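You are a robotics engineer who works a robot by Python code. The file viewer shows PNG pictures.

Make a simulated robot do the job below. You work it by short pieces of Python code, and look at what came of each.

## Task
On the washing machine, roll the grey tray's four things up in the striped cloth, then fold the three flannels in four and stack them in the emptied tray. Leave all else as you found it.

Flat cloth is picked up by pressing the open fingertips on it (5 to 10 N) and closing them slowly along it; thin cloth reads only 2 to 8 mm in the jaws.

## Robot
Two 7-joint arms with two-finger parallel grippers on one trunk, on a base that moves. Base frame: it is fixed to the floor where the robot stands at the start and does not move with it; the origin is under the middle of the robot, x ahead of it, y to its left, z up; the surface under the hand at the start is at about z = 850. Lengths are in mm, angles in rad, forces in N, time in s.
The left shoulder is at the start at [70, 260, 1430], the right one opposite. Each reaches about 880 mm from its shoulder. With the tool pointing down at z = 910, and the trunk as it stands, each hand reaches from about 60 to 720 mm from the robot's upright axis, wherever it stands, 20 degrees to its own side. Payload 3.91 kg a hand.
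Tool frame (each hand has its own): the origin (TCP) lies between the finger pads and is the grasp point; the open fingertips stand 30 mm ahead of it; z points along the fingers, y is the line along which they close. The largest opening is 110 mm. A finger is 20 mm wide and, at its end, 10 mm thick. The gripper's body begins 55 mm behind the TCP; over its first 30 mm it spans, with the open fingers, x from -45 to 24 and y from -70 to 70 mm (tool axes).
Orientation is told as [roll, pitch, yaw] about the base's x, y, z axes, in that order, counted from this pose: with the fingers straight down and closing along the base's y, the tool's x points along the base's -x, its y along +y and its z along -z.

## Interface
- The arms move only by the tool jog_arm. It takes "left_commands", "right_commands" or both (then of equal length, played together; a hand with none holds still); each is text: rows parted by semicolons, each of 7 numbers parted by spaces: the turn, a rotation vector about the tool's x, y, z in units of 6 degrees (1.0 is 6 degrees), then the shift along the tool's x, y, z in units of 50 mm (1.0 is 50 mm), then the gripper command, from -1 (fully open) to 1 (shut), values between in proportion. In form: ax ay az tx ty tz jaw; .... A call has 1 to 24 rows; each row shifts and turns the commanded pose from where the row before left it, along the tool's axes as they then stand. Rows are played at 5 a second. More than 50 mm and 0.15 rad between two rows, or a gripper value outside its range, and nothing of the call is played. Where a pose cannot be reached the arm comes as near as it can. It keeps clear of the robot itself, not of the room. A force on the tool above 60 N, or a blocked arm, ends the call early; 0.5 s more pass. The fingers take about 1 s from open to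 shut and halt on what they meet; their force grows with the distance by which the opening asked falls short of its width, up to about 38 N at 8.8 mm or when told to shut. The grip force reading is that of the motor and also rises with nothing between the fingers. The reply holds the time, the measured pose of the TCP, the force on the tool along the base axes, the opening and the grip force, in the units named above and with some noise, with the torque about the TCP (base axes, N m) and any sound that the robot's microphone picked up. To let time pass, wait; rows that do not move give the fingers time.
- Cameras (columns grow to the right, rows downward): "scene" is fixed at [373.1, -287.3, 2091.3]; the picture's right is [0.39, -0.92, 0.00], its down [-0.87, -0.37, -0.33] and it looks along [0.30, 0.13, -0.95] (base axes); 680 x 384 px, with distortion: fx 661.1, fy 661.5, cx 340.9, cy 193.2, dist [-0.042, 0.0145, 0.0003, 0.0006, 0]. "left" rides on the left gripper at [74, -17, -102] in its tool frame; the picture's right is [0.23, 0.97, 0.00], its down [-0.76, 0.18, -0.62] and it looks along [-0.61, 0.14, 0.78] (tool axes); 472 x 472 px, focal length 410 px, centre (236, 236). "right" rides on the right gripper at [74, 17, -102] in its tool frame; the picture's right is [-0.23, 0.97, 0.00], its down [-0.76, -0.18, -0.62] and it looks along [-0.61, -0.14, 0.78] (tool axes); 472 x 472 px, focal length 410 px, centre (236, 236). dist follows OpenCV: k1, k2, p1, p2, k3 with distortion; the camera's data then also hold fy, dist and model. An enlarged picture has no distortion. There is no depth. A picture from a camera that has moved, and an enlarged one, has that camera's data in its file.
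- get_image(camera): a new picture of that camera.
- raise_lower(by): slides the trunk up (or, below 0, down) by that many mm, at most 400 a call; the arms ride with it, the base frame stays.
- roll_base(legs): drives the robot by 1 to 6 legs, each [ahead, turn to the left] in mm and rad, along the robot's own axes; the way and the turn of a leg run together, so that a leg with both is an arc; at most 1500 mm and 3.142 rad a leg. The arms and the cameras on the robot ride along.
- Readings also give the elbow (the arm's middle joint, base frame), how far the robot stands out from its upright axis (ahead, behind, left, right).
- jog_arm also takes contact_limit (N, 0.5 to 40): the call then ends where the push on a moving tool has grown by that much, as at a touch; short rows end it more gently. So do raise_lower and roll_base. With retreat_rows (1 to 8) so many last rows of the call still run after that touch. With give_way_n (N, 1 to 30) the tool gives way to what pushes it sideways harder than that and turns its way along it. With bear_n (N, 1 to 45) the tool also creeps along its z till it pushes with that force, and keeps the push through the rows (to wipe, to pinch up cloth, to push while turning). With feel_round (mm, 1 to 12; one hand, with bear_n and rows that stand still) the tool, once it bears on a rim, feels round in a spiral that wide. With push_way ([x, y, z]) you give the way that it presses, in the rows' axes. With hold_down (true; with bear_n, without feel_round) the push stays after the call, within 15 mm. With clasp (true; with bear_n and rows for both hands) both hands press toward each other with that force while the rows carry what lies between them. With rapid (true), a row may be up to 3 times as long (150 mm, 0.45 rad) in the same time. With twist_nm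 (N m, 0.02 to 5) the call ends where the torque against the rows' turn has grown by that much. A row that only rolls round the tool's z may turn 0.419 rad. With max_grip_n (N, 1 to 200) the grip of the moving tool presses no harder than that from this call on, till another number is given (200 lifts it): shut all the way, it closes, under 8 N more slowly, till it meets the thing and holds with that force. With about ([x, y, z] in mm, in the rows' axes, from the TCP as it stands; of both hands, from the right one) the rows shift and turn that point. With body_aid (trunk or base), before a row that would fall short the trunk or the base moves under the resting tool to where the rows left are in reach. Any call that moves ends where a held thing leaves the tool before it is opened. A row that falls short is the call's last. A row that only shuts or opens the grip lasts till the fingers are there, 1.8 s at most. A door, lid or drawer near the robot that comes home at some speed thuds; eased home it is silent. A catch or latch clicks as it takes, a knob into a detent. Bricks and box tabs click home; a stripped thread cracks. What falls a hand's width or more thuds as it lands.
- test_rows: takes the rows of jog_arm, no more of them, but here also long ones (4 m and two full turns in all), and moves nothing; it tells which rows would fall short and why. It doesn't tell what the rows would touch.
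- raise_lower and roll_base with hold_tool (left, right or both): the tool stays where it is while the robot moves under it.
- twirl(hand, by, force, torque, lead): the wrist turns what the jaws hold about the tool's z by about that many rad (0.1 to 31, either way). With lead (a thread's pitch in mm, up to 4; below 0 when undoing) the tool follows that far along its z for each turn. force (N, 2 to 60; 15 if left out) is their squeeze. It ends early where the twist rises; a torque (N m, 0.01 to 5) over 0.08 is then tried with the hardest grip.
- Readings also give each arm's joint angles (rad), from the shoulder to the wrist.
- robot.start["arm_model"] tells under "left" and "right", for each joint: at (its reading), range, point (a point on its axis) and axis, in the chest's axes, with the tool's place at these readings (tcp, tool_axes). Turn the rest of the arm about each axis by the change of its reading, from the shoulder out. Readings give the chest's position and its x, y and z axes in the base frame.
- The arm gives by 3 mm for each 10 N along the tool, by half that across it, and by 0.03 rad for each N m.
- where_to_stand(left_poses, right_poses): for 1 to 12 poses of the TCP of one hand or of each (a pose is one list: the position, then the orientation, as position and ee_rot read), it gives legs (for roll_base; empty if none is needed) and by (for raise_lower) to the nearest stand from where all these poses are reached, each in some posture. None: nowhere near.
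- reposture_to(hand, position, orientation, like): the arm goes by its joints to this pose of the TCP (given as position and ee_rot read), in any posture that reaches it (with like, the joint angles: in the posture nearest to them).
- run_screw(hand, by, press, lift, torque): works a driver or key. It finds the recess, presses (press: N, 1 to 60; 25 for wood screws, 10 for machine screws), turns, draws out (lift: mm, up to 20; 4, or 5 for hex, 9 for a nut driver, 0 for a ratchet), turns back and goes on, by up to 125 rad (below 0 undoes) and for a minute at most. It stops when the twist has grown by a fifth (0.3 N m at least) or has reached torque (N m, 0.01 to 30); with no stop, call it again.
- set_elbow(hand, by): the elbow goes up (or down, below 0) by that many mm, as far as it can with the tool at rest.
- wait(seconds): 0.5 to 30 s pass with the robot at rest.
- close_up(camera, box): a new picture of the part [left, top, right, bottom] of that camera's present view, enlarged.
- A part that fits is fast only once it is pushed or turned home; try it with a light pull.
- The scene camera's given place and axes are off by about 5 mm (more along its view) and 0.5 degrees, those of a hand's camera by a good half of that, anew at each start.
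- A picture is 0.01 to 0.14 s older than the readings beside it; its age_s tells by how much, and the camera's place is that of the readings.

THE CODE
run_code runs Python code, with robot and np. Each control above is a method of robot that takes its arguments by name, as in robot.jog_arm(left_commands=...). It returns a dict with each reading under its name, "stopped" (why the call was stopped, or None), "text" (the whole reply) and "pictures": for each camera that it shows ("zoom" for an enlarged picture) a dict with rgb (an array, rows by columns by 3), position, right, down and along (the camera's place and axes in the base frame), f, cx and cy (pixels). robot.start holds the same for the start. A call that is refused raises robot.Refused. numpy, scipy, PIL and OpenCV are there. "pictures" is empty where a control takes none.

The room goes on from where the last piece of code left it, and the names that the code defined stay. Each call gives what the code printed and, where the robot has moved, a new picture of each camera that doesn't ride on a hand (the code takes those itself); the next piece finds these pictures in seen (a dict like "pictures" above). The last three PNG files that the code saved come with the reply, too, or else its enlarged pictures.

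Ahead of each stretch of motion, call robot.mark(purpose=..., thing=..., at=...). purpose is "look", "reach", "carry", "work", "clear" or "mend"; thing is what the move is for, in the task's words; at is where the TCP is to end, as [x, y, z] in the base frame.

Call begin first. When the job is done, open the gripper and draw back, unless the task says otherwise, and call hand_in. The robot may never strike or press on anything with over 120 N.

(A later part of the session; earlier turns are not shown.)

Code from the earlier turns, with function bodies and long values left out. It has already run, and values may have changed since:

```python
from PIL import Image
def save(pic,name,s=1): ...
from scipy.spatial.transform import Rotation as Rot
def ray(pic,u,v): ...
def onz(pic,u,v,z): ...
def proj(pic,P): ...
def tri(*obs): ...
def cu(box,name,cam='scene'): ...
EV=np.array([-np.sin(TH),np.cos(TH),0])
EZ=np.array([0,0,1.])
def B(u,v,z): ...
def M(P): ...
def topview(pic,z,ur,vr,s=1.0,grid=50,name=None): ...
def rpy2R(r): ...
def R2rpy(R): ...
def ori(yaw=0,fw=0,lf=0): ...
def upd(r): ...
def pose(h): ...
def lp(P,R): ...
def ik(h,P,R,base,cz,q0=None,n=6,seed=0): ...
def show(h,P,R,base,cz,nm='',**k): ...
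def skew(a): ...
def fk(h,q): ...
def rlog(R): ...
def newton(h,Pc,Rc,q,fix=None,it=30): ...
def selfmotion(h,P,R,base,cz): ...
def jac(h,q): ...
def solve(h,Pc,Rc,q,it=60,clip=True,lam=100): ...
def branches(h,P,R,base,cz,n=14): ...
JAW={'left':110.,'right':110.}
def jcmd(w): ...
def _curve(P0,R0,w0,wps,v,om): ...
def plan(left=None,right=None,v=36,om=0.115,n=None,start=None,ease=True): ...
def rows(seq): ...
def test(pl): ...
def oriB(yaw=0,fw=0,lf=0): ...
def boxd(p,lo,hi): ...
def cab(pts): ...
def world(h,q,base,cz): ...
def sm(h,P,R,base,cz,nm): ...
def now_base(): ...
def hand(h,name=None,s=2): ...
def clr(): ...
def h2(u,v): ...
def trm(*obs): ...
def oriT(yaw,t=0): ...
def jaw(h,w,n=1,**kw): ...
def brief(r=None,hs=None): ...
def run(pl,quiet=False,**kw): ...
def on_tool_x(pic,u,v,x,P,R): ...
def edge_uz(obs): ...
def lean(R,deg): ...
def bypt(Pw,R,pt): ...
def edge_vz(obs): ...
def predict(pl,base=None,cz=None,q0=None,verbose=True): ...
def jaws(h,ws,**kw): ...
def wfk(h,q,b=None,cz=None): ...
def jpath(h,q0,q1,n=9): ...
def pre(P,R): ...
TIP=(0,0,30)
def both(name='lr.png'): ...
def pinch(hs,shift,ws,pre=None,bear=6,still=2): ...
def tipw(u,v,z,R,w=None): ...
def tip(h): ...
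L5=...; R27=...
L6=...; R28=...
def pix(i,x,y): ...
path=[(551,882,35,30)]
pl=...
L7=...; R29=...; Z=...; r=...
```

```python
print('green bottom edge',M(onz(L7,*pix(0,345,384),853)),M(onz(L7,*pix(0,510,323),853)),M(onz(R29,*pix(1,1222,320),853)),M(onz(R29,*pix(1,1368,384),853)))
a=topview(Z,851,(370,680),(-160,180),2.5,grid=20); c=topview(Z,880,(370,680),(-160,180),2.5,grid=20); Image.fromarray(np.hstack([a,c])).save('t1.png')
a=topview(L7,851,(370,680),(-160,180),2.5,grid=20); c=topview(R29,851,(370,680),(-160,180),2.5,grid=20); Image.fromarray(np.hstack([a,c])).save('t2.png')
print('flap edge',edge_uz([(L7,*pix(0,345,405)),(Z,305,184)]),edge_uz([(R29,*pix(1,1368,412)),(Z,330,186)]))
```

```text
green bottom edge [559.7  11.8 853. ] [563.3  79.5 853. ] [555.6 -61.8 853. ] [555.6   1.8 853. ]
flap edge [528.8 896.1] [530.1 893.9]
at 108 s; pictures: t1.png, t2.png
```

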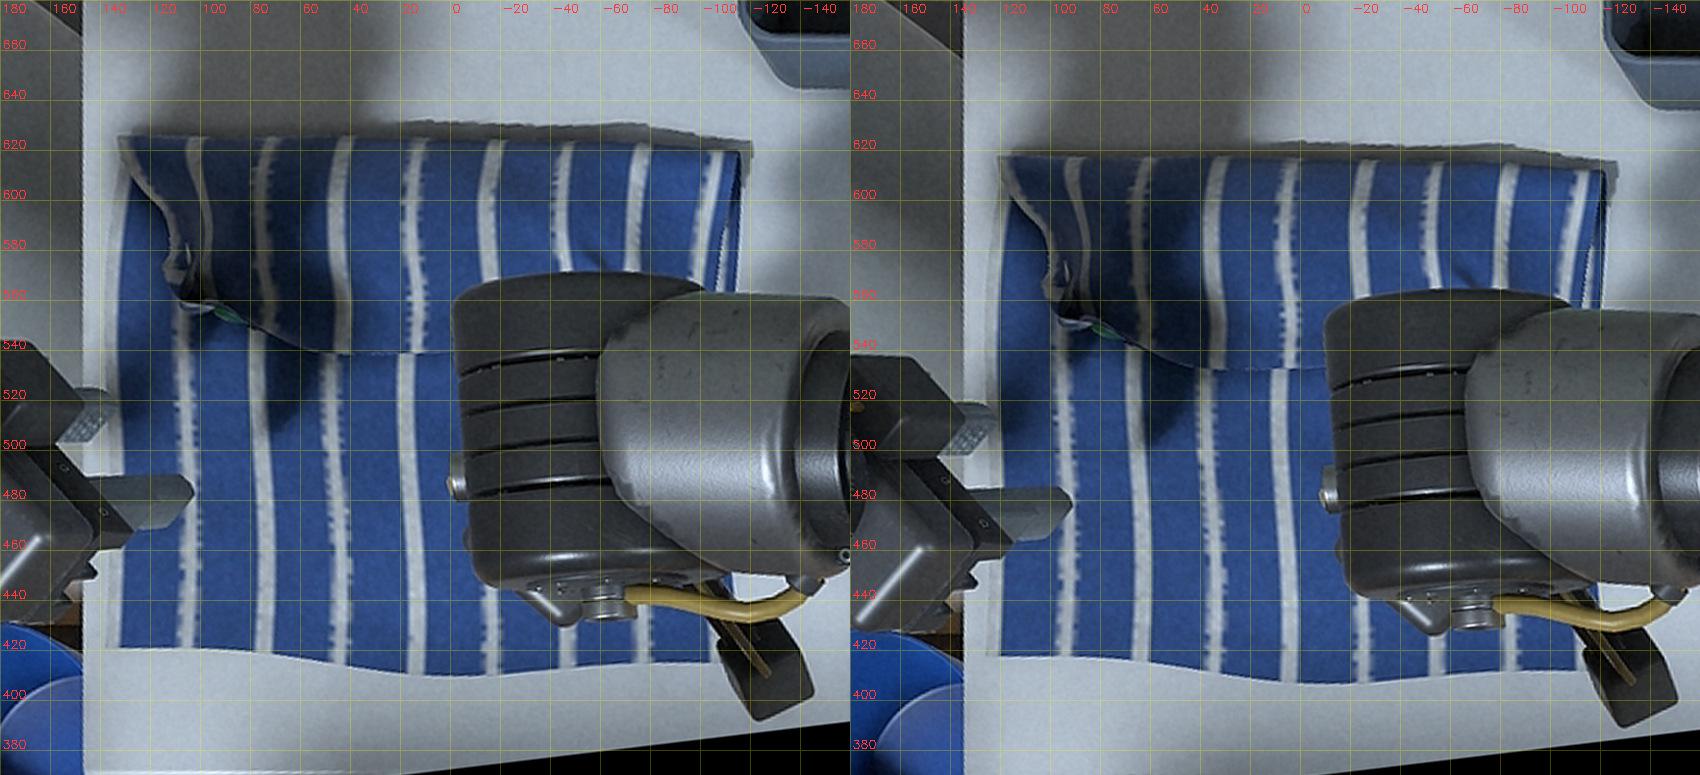

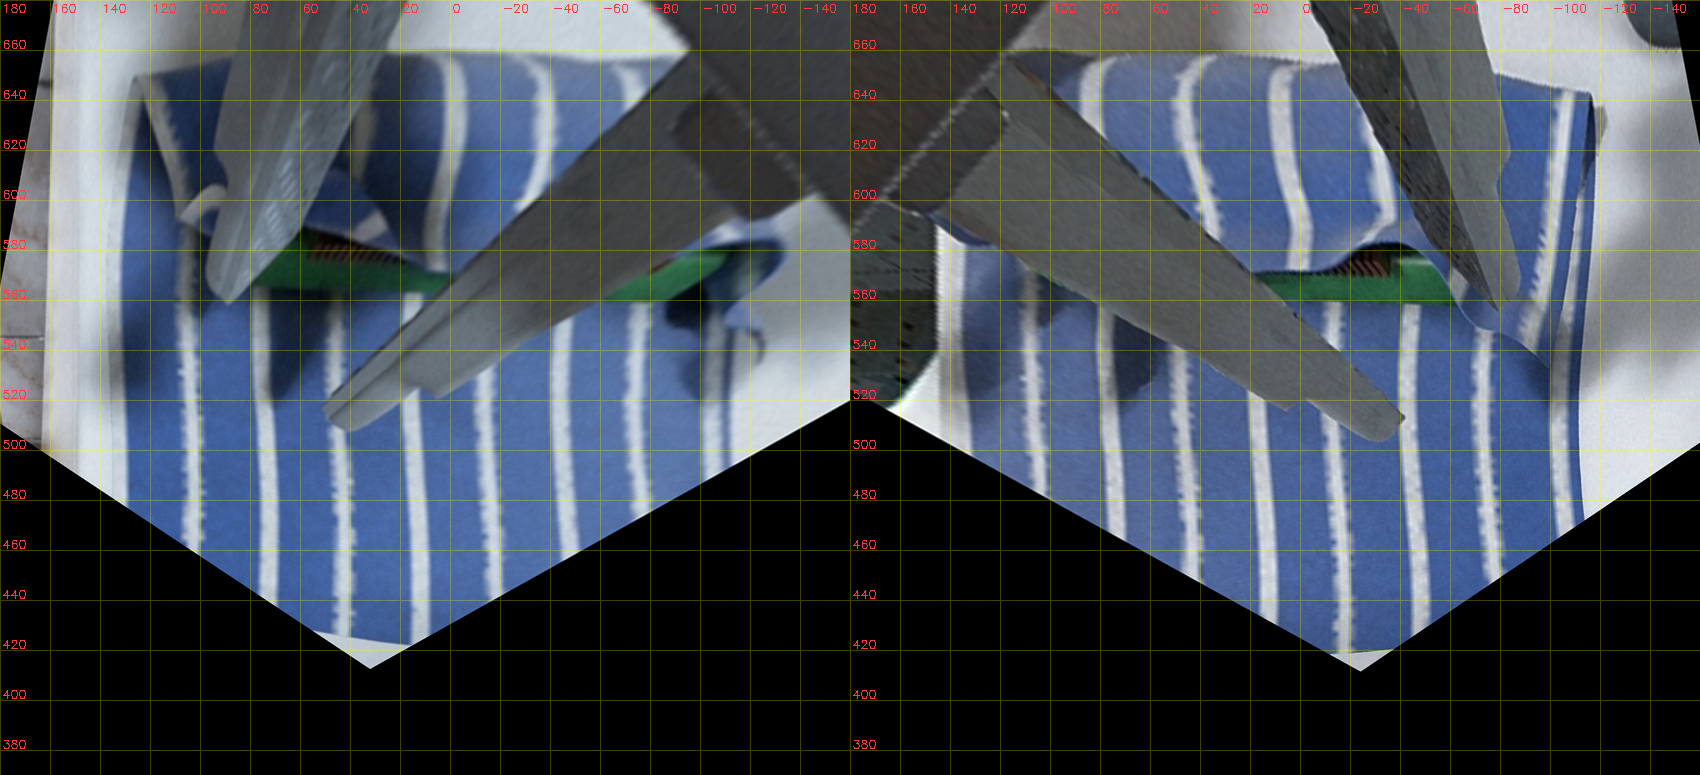

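```python
def RR(h,th,ln=20): return Rot.from_rotvec(-np.radians(th)*EV).as_matrix()@oriT(90 if h=='right' else -90,ln)
def lowest(P,R,w):
    f=[(x,s*y,30) for x in(-9,9) for s in(1,-1) for y in(w/2,w/2+9)]+[(x,s*(w/2+14),0) for x in(-10,10) for s in (1,-1)]
    bd=[(x,y,z) for x in(-45,24) for y in(-70,70) for z in(-55,-85)]
    return (P+np.array(f)@R.T)[:,2].min(),(P+np.array(bd)@R.T)[:,2].min()
def rollpose(h,u,v,th,w,gap=3,z0=851,ln=20,cmd=None):
    """tip centre at (u,v); lowest fingertip corner gap above the cloth"""
    R=RR(h,th,ln); P=bypt(B(u,v,900),R,TIP); f,bd=lowest(P,R,w); P=P+EZ*max(z0+gap-f,z0+5-bd)
    return (P,R,w if cmd is None else cmd)
vA,vB=-18,42
appA=[rollpose('right',593,vA,-15,91,gap=45),rollpose('right',593,vA,-15,91,gap=16),rollpose('right',587,vA,-17,78,gap=4),rollpose('right',582.5,vA,-10,65,gap=2.5),rollpose('right',581.5,vA,0,60,gap=2.5)]
waitB=rollpose('left',545,vB+40,-15,80,gap=75)
for w_ in appA+[waitB]: print(M(w_[0]),np.round(lowest(w_[0],w_[1],w_[2])))
strokeA=[rollpose('right',u,vA,th,52,gap=g,cmd=0) for u,th,g in((578,20,3),(572,42,4),(566,62,6))]
for w_ in strokeA: print(M(w_[0]),np.round(lowest(w_[0],w_[1],52)))
gripB=rollpose('left',540,vB,-20,75,gap=6)
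pl=plan(right=appA+strokeA+[strokeA[-1]],left=[waitB]*8+[gripB],v=48,om=0.14,ease=False); predict(pl); test(pl)
q=predict(pl,verbose=False)
st={h:pl[h][-1] for h in pl}
pl2=plan(left=[rollpose('left',u,vB,th,40,gap=g,cmd=0) for u,th,g in((548,0,3),(560,30,4),(566,62,6),(566,62,6))],right=[(st['right'][0]-60*st['right'][1][:,2],st['right'][1],60),rollpose('right',500,vA-40,25,70,gap=70),rollpose('right',545,vA-20,-20,80,gap=70),rollpose('right',540,vA,-20,80,gap=6)],start=st); predict(pl2,q0=q)
```

```text
[600.3 -28.3 940.3] [896. 964.]
[600.3 -28.3 911.3] [867. 935.]
[595.2 -28.3 898.9] [855. 920.]
[587.4 -28.3 891.5] [854. 922.]
[581.5 -28.3 884.8] [854. 928.]
[552.3  92.3 968.9] [926. 993.]
[568.4 -28.3 895.4] [854. 912.]
[553.1 -28.3 901.7] [855. 887.]
[541.1 -28.3 902.6] [857. 861.]
pred left min cab 137 at 23 max err 0.1 [1.63, 0.16, -1.94, 1.21, -1.08, 0.64, 1.19] [ 445.8  293.2 1210.7]
pred right min cab 135 at 7 max err 0.2 [1.67, 0.15, -2.44, 2.06, 0.01, -1.3, 0.92] [ 452.1 -295.1 1212.9]
TEST (25 rows): every row is in reach
pred left min cab 181 at 0 max err 0.2 [1.59, 0.26, -2.48, 2.06, 0.51, -1.25, 0.38] [ 438.1  340.7 1179.3]
pred right min cab 211 at 3 max err 129.3 [1.07, -0.38, 0.65, 0.48, -1.09, -1.99, -0.29] [ 399.2 -134.3 1048.8]
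at 108 s; pictures: scene
```

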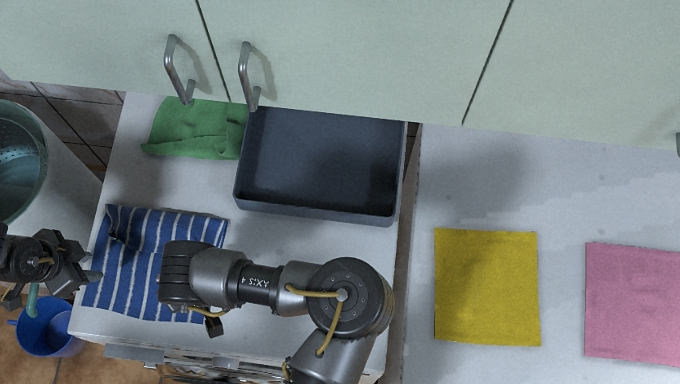

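```python
def testw(**wp):
    kw={}
    for h,ws in wp.items():
        seq=[(*pose(h),JAW[h])]
        for w_ in ws: seq.append((w_[0],w_[1] if w_[1] is not None else seq[-1][1],w_[2] if len(w_)>2 and w_[2] is not None else seq[-1][2]))
        kw[h+'_commands']='; '.join(rows(seq))
    r=robot.test_rows(**kw); print('TESTW',r['text']); return r
def cycle(ln,uh,th=62):
    V={'right':vA,'left':vB}; out={'right':-1,'left':1}
    rp=lambda h,u,t,w,g,dv=0,cmd=None: rollpose(h,u,V[h]+out[h]*dv,t,w,gap=g,ln=ln,cmd=cmd)
    S=lambda h:[rp(h,uh+6,30,50,3,cmd=0),rp(h,uh,th,50,6,cmd=0)]
    back=lambda h:(S(h)[1][0]-45*S(h)[1][1][:,2],S(h)[1][1],58)
    over=lambda h:[rp(h,uh-45,25,70,55,25),rp(h,uh-15,-20,80,62,10)]
    down=lambda h:rp(h,uh-18,-20,78,6)
    A=[rp('right',593,-15,91,45),rp('right',581.5,0,60,2.5)]+S('right')+[S('right')[1],back('right')]+over('right')+[down('right'),down('right')]+S('right')
    Bq=[rp('left',uh-15,-15,80,75,40)]*2+over('left')[1:]*2+[down('left'),down('left')]+S('left')+[S('left')[1],back('left')]+over('left')
    return A,Bq
for ln,uh in ((20,590),(28,575),(28,590),(35,580)):
    A,Bq=cycle(ln,uh); print(ln,uh); pl=plan(right=A,left=Bq); predict(pl); testw(right=A,left=Bq)
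```

```text
20 590
pred left min cab 120 at 12 max err 0.2 [1.73, 0.09, -2.0, 1.02, -1.17, 0.83, 1.07] [ 444.3  267.8 1247.4]
pred right min cab 111 at 36 max err 0.3 [1.45, 0.35, -2.17, 1.99, 0.19, -1.21, 0.4] [ 435.5 -361.8 1138.1]
TESTW left hand would fall short: row 11 (row 11: the arm would meet the robot's body; short by 28.0 mm and 0.541 rad; another posture of the arm reaches the last pose; with body_aid the robot looks for a place from which the rows are in reach)
28 575
pred left min cab 147 at 15 max err 0.3 [1.78, 0.24, -2.1, 1.29, -0.77, 0.82, 1.37] [ 436.   326.3 1261.7]
pred right min cab 146 at 6 max err 0.2 [1.54, 0.32, -2.43, 2.02, 0.58, -1.07, 0.26] [ 440.3 -356.7 1164.8]
TESTW every row is in reach
28 590
pred left min cab 141 at 15 max err 0.3 [1.76, 0.2, -2.08, 1.19, -0.84, 0.86, 1.29] [ 439.4  313.4 1254. ]
pred right min cab 141 at 36 max err 0.3 [1.52, 0.36, -2.34, 1.98, 0.46, -1.02, 0.29] [ 435.9 -369.4 1156.7]
TESTW every row is in reach
35 580
pred left min cab 172 at 15 max err 0.2 [1.7, 0.32, -1.97, 1.3, -0.8, 0.78, 1.32] [ 433.2  355.6 1234.4]
pred right min cab 157 at 6 max err 0.2 [1.37, 0.5, -2.16, 1.99, 0.45, -0.83, 0.09] [ 410.4 -416.6 1113.9]
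TESTW every row is in reach
at 108 s; pictures: scene
```

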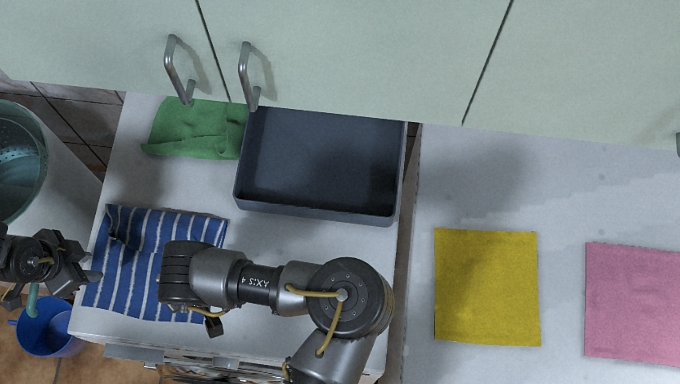

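```python
vA,vB=-15,33; LN=28
V={'right':vA,'left':vB}; OUT={'right':-1,'left':1}
def rp(h,u,t,w,g,dv=0,cmd=None): return rollpose(h,u,V[h]+OUT[h]*dv,t,w,gap=g,ln=LN,cmd=cmd)
A,Bq=cycle(28,578); r=testw(right=A,left=Bq)
robot.mark(purpose='reach',thing='things in the striped cloth',at=rp('right',581.5,0,60,2.5)[0].tolist())
pl=plan(right=[rp('right',560,-5,80,62,25),rp('right',593,-15,92,32)],left=[rp('left',520,0,60,66,65),rp('left',555,-12,80,62,55)],v=30)
predict(pl); r=test(pl)
if 'short' not in r['text']:
    r=run(pl); L8,R30=both()
    P,R=pose('right'); print('pad tips',M(P+R@np.array([0,46,30])),M(P+R@np.array([0,-46,30])))
```

```text
TESTW every row is in reach
pred left min cab 178 at 10 max err 0.0 [1.68, 0.41, -1.82, 1.45, -1.01, 0.53, 1.2] [ 424.2  385.9 1229.7]
pred right min cab 154 at 8 max err 0.1 [1.64, 0.16, -1.92, 1.09, -0.97, 0.68, 1.18] [ 452.6 -288.9 1214.5]
TEST (10 rows): every row is in reach
t=110.5 stopped=None
 l uvz [560.4 102.2 953.3] z^ [-0.18, -0.47, -0.86] yaw -90 w 80.0 gf 0.1 F [ 0.  -0.2  0.4] elbow [ 423.6  386.2 1230. ] q [1.68, 0.41, -1.82, 1.45, -1.01, 0.53, 1.2]
 r uvz [600.  -29.1 926.6] z^ [-0.23, 0.47, -0.85] yaw 90 w 92.8 gf 0.0 F [0.  0.  0.1] elbow [ 450.8 -287.2 1216. ] q [1.65, 0.16, -1.94, 1.09, -0.95, 0.7, 1.19]
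 base [2.0, -2.1, 0.295] chest z 1198 cab {'left': 177, 'right': 159}
pad tips [548.7 -14.7 913.2] [637.5 -15.1 888.9]
at 110 s; pictures: scene, lr.png
```

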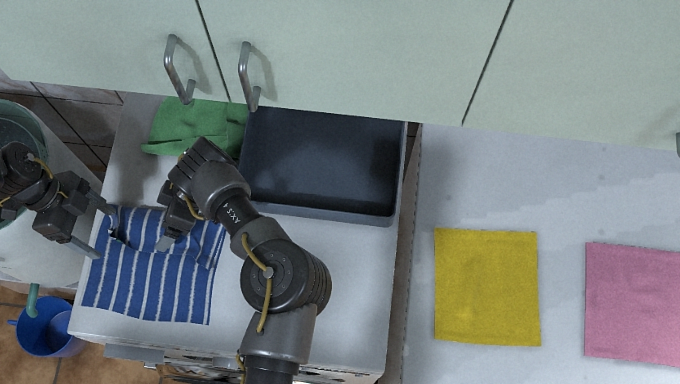

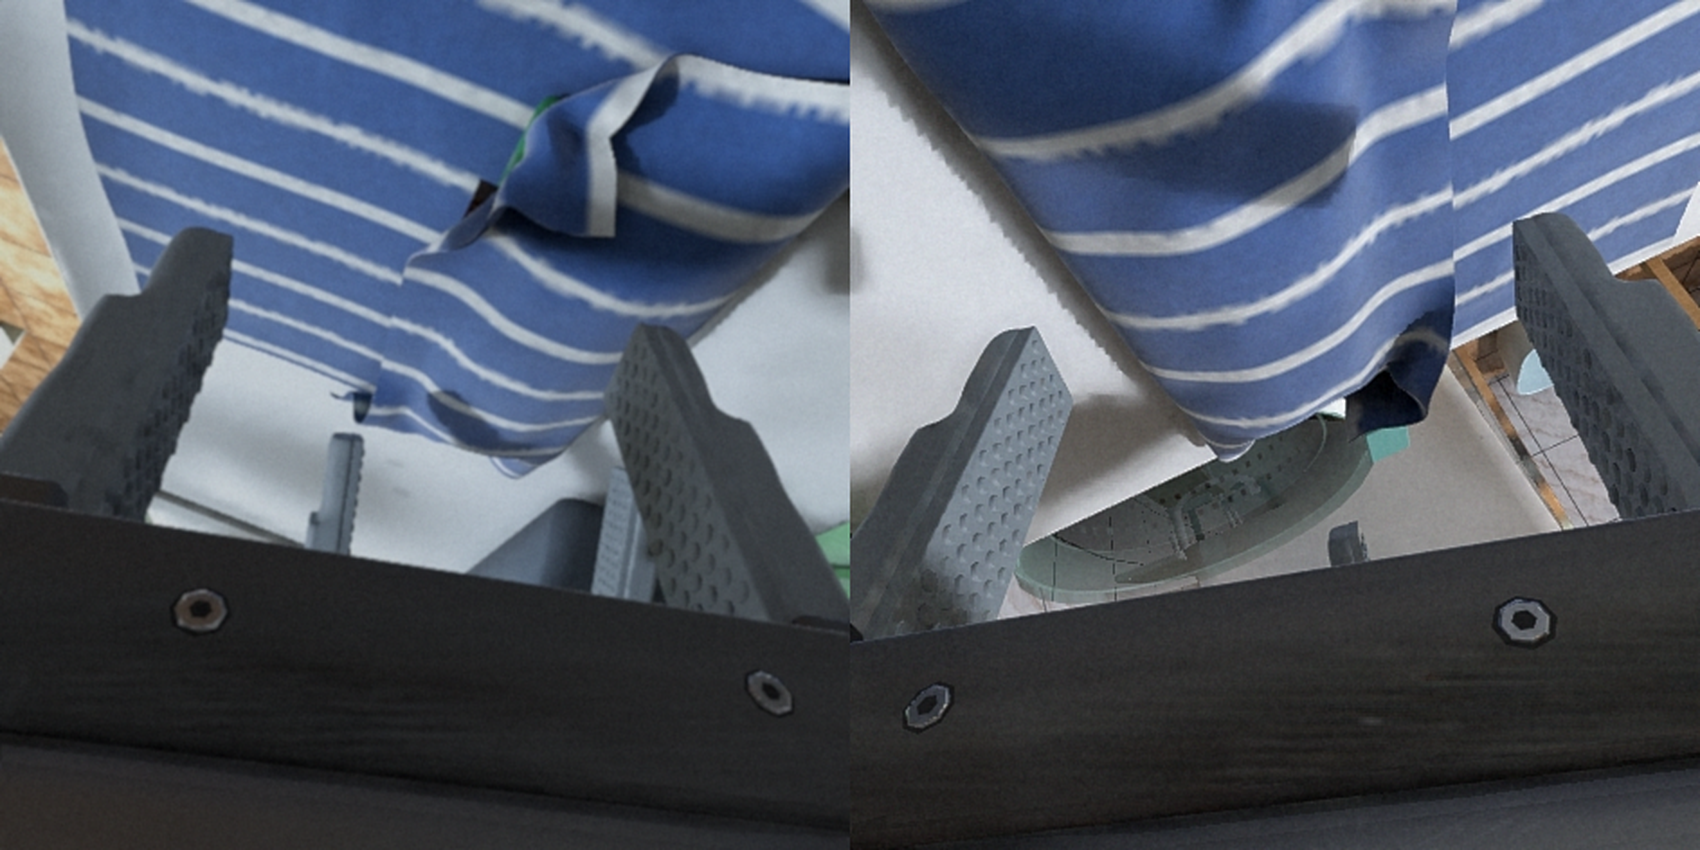

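```python
ws=[rp('right',593,-15,92,14),rp('right',586,-18,79,3.5),rp('right',582.5,-11,67,2.5)]
for P,R,w in ws: print(M(P+R@np.array([0,w/2,30])),M(P+R@np.array([0,-w/2,30])))
r=run(plan(right=ws,v=9,om=0.06)); L9,R31=both(); Z=cu([70,180,250,300],'z3.png')
```

```text
[548.6 -15.  895.2] [637.4 -15.  871.4]
[548.4 -15.  885.7] [623.6 -15.  861.3]
[549.6 -15.  872.1] [615.4 -15.  859.4]
t=112.1 stopped=None
 l uvz [560.1 102.1 953.3] z^ [-0.18, -0.47, -0.86] yaw -90 w 80.0 gf 0.0 F [0.3 0.2 0.3] elbow [ 423.6  386.2 1230. ] q [1.68, 0.41, -1.82, 1.45, -1.01, 0.53, 1.2]
 r uvz [587.9 -29.3 891.9] z^ [-0.17, 0.47, -0.87] yaw 90 w 65.9 gf 0.1 F [0.1 0.1 0.4] elbow [ 449.  -307.5 1194. ] q [1.58, 0.21, -1.9, 1.22, -0.9, 0.52, 1.19]
 base [2.1, -2.1, 0.295] chest z 1198 cab {'left': 177, 'right': 192}
at 112 s; pictures: scene, lr.png, z3.png
```

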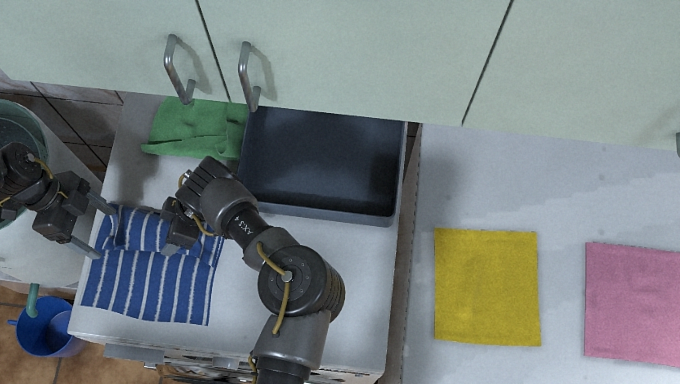

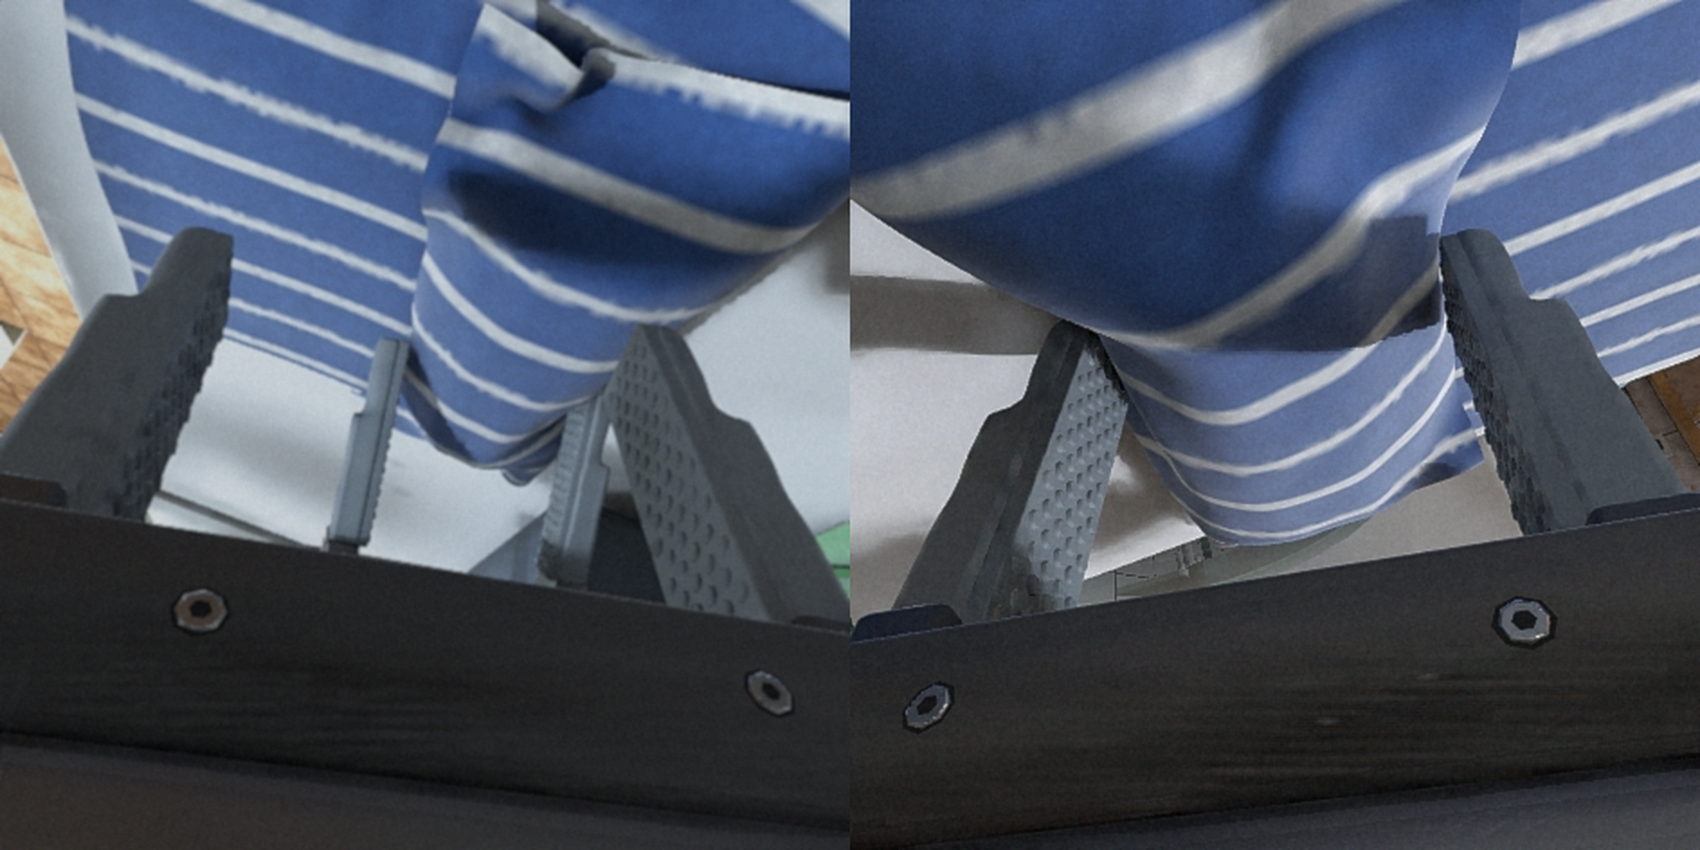

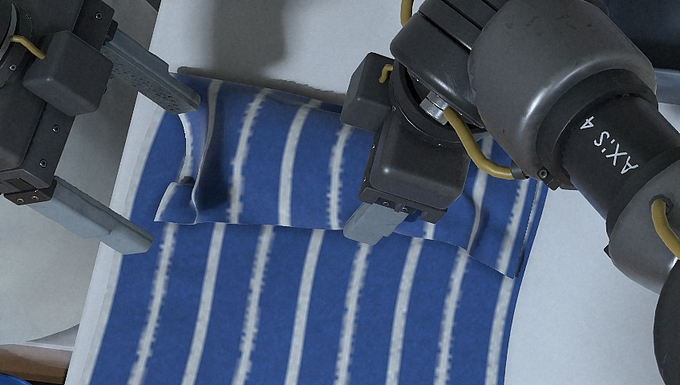

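```python
r=run(plan(right=[rp('right',581.5,0,60,2)],v=9,om=0.06),quiet=True)
r=jaw('right',0,max_grip_n=10); brief(r); L10,R32=both(); Z=cu([70,180,250,300],'z3.png')
```

```text
t=115.3 stopped=None
 l uvz [560.  102.  953.5] z^ [-0.18, -0.47, -0.86] yaw -90 w 80.0 gf 0.0 F [0.3 0.1 0. ] elbow [ 423.6  386.2 1230. ] q [1.68, 0.41, -1.82, 1.45, -1.01, 0.53, 1.2]
 r uvz [581.4 -28.9 885.6] z^ [0.0, 0.47, -0.88] yaw 90 w 46.4 gf 6.8 F [ 0.6 -0.5  3.6] elbow [ 443.6 -337.1 1189. ] q [1.57, 0.3, -1.87, 1.43, -0.82, 0.23, 1.22]
 base [2.1, -2.1, 0.295] chest z 1198 cab {'left': 177, 'right': 210}
at 116 s; pictures: scene, lr.png, z3.png
```

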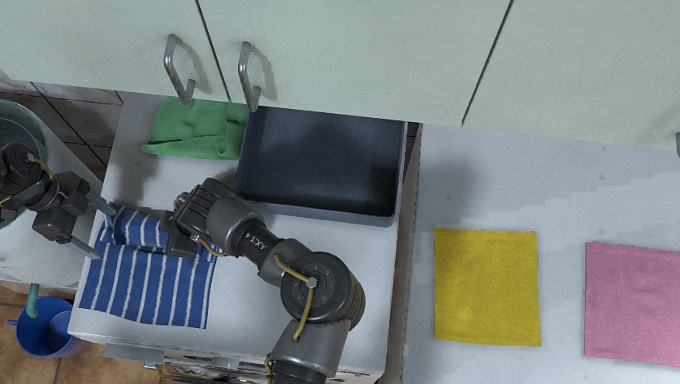

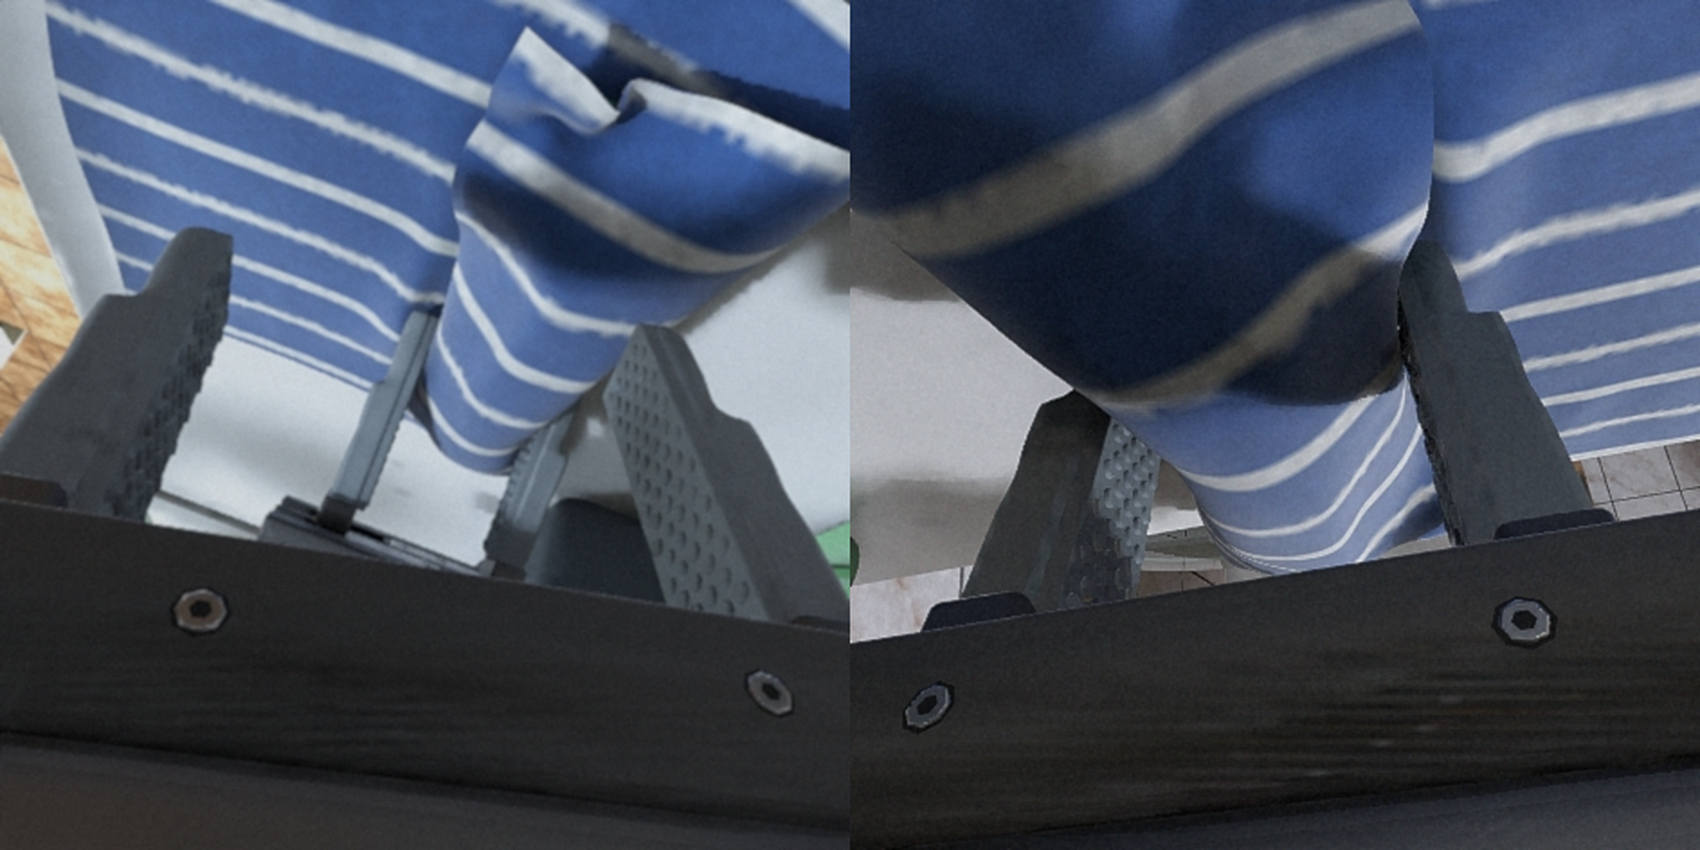

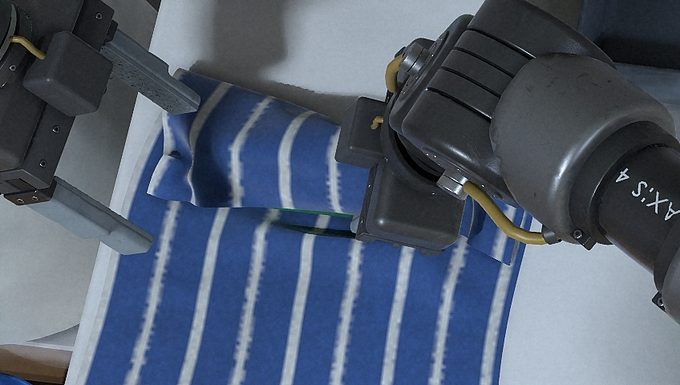

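```python
Za=cu([170,90,330,270],'z1.png','left'); Zb=cu([270,60,400,260],'z2.png','right'); Zc=cu([110,220,200,275],'z3.png')
```

```text
at 119 s; pictures: z1.png, z2.png, z3.png
```

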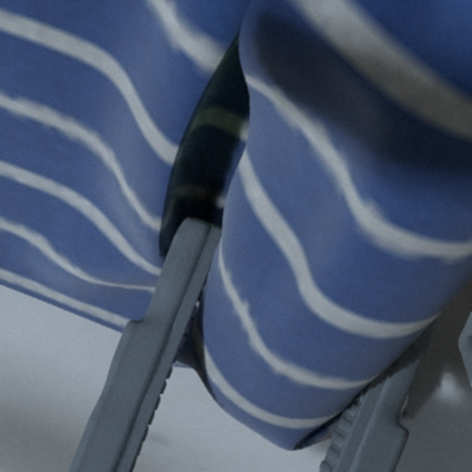

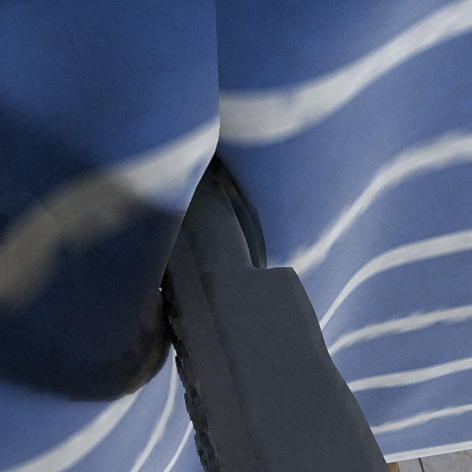

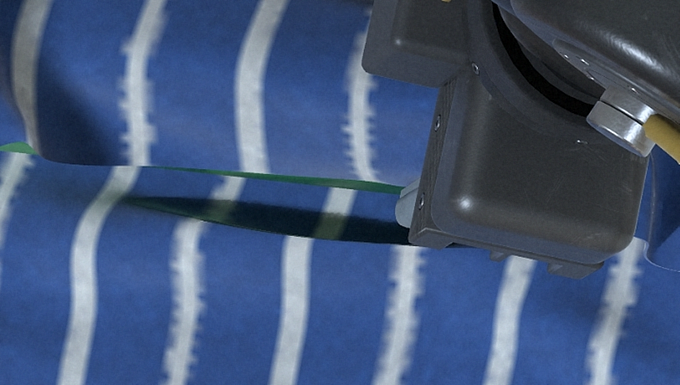

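```python
sA=[rp('right',583,10,47,4,cmd=0),rp('right',583,32,47,4,cmd=0),rp('right',578,62,47,6,cmd=0)]
robot.mark(purpose='work',thing='roll the things up in the striped cloth',at=sA[-1][0].tolist())
pl=plan(right=sA,left=[rp('left',556,-14,80,66,48),rp('left',558,-17,80,70,40),rp('left',560,-20,80,70,28)],v=20,om=0.09)
predict(pl); r=test(pl)
if 'short' not in r['text']:
    r=run(pl,max_grip_n=14); L11,R33=both(); Z=cu([70,180,250,330],'z3.png')
```

```text
pred left min cab 143 at 14 max err 0.1 [1.7, 0.27, -1.86, 1.23, -1.08, 0.74, 1.18] [ 437.7  335.8 1237.2]
pred right min cab 210 at 0 max err 0.3 [1.36, 0.44, -2.14, 2.01, 0.44, -1.03, 0.08] [ 417.6 -395.5 1106.7]
TEST (14 rows): every row is in reach
t=122.2 stopped=None
 l uvz [569.1  75.2 966.4] z^ [-0.3, -0.47, -0.83] yaw -90 w 80.0 gf 0.2 F [ 0.7 -0.2  0.3] elbow [ 437.2  336.4 1236. ] q [1.7, 0.27, -1.86, 1.23, -1.08, 0.74, 1.17]
 r uvz [554.3 -28.8 898.6] z^ [0.78, 0.47, -0.42] yaw 90 w 46.0 gf 12.9 F [-0.  -0.1  0. ] elbow [ 416.7 -393.9 1110. ] q [1.36, 0.44, -2.15, 2.01, 0.44, -1.02, 0.1]
 base [2.1, -2.1, 0.295] chest z 1198 cab {'left': 142, 'right': 310}
at 123 s; pictures: scene, lr.png, z3.png
```

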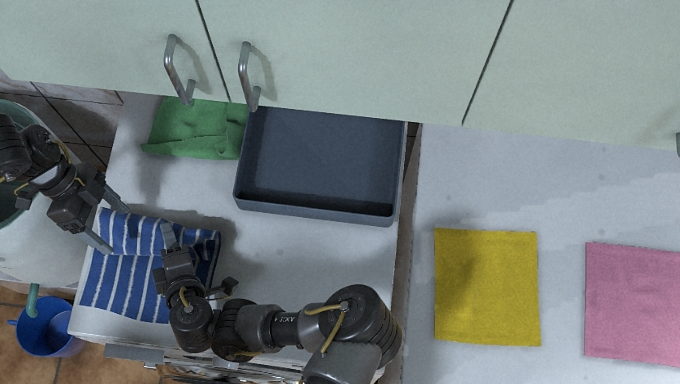

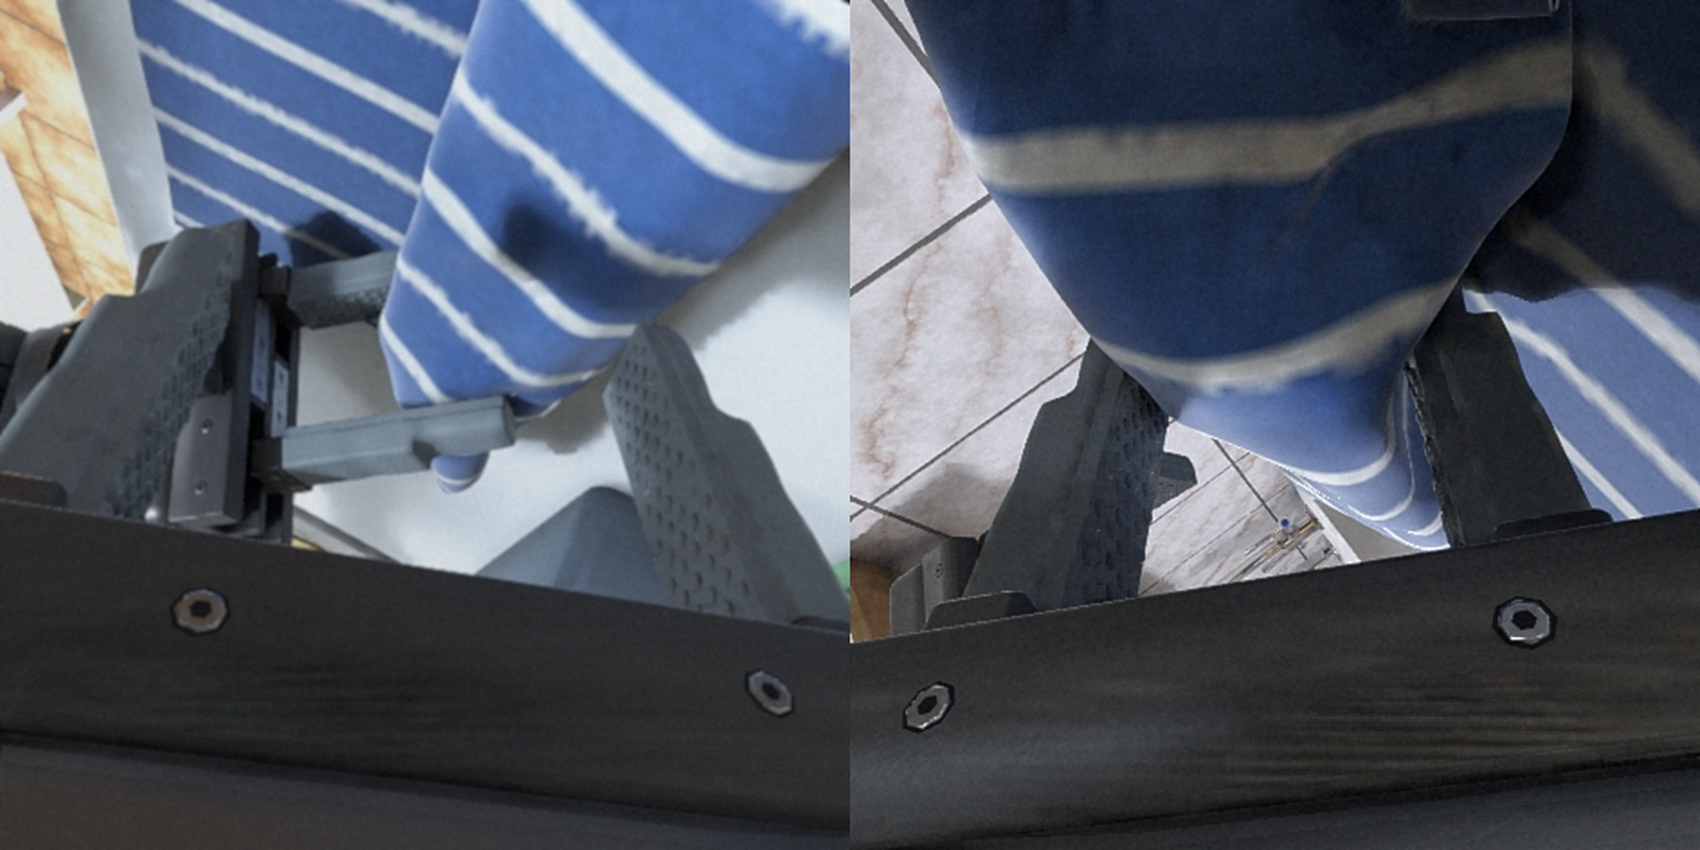

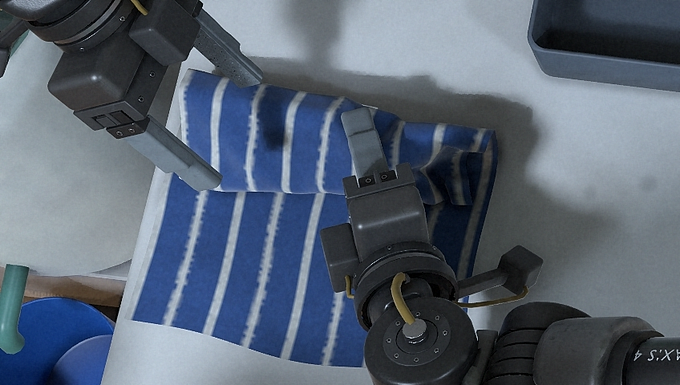

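```python
topview(Z,885,(400,660),(-160,180),3,grid=20,name='t1.png')
def sil(pic,pt,vv):
    o,d=ray(pic,*pt); o=M(o); d=M(d); return o,d
for nm,pt in (('near',(430,160)),('far',(720,270))):
    o,d=sil(L11,pix(0,*pt),0); print(nm,[ (o+d*(z-o[2])/d[2]).round() for z in (900,880,865)])
```

```text
near [array([542.,  55., 900.]), array([537.,  33., 880.]), array([534.,  17., 865.])]
far [array([612.,  67., 900.]), array([618.,  48., 880.]), array([623.,  33., 865.])]
at 123 s; pictures: t1.png
```

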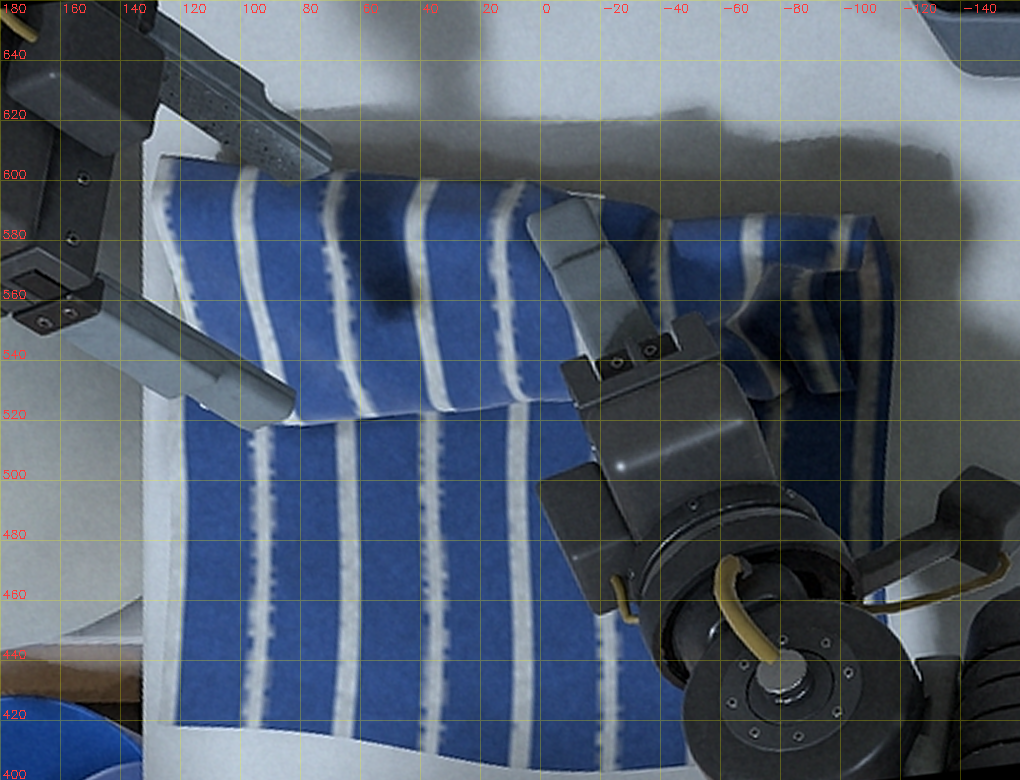

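```python
g=rp('left',571,0,92,4.5)
robot.mark(purpose='reach',thing='roll in the striped cloth (take over)',at=g[0].tolist())
pl=plan(left=[rp('left',570,-5,92,48,20),g],v=22,om=0.09); predict(pl); r=test(pl)
if 'short' not in r['text']:
    r=run(pl); L12,R34=both('lr0.png')
    r=jaws('left',[78,66,56],max_grip_n=10); brief(r); L13,R35=both(); Z=cu([70,180,250,330],'z3.png')
```

```text
pred left min cab 143 at 0 max err 0.1 [1.55, 0.33, -1.83, 1.48, -0.85, 0.2, 1.19] [ 434.4  357.1 1184.8]
TEST (7 rows): every row is in reach
t=124.9 stopped=None
 l uvz [570.3  46.1 885.6] z^ [-0.0, -0.47, -0.88] yaw -90 w 92.0 gf 0.0 F [ 0.5 -0.3  0.2] elbow [ 434.5  355.9 1185. ] q [1.56, 0.32, -1.84, 1.47, -0.85, 0.21, 1.19]
 r uvz [554.2 -28.6 898.6] z^ [0.78, 0.47, -0.42] yaw 90 w 46.0 gf 13.3 F [0.4 0.1 0.5] elbow [ 416.4 -394.8 1109. ] q [1.37, 0.44, -2.15, 2.01, 0.43, -1.02, 0.1]
 base [2.1, -2.1, 0.295] chest z 1197 cab {'left': 220, 'right': 310}
t=128.7 stopped=None
 l uvz [570.8  46.5 886.6] z^ [-0.01, -0.47, -0.88] yaw -90 w 54.6 gf 1.4 F [2.6 0.6 0.2] elbow [ 434.3  354.9 1186. ] q [1.56, 0.32, -1.84, 1.47, -0.86, 0.22, 1.19]
 r uvz [553.9 -28.7 898.4] z^ [0.78, 0.47, -0.42] yaw 90 w 45.2 gf 11.1 F [-2.2 -0.5 -0.5] elbow [ 416.4 -394.8 1109. ] q [1.37, 0.44, -2.15, 2.01, 0.44, -1.02, 0.1]
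 base [2.1, -2.1, 0.295] chest z 1197 cab {'left': 219, 'right': 311}
at 129 s; pictures: scene, lr0.png, lr.png, z3.png
```

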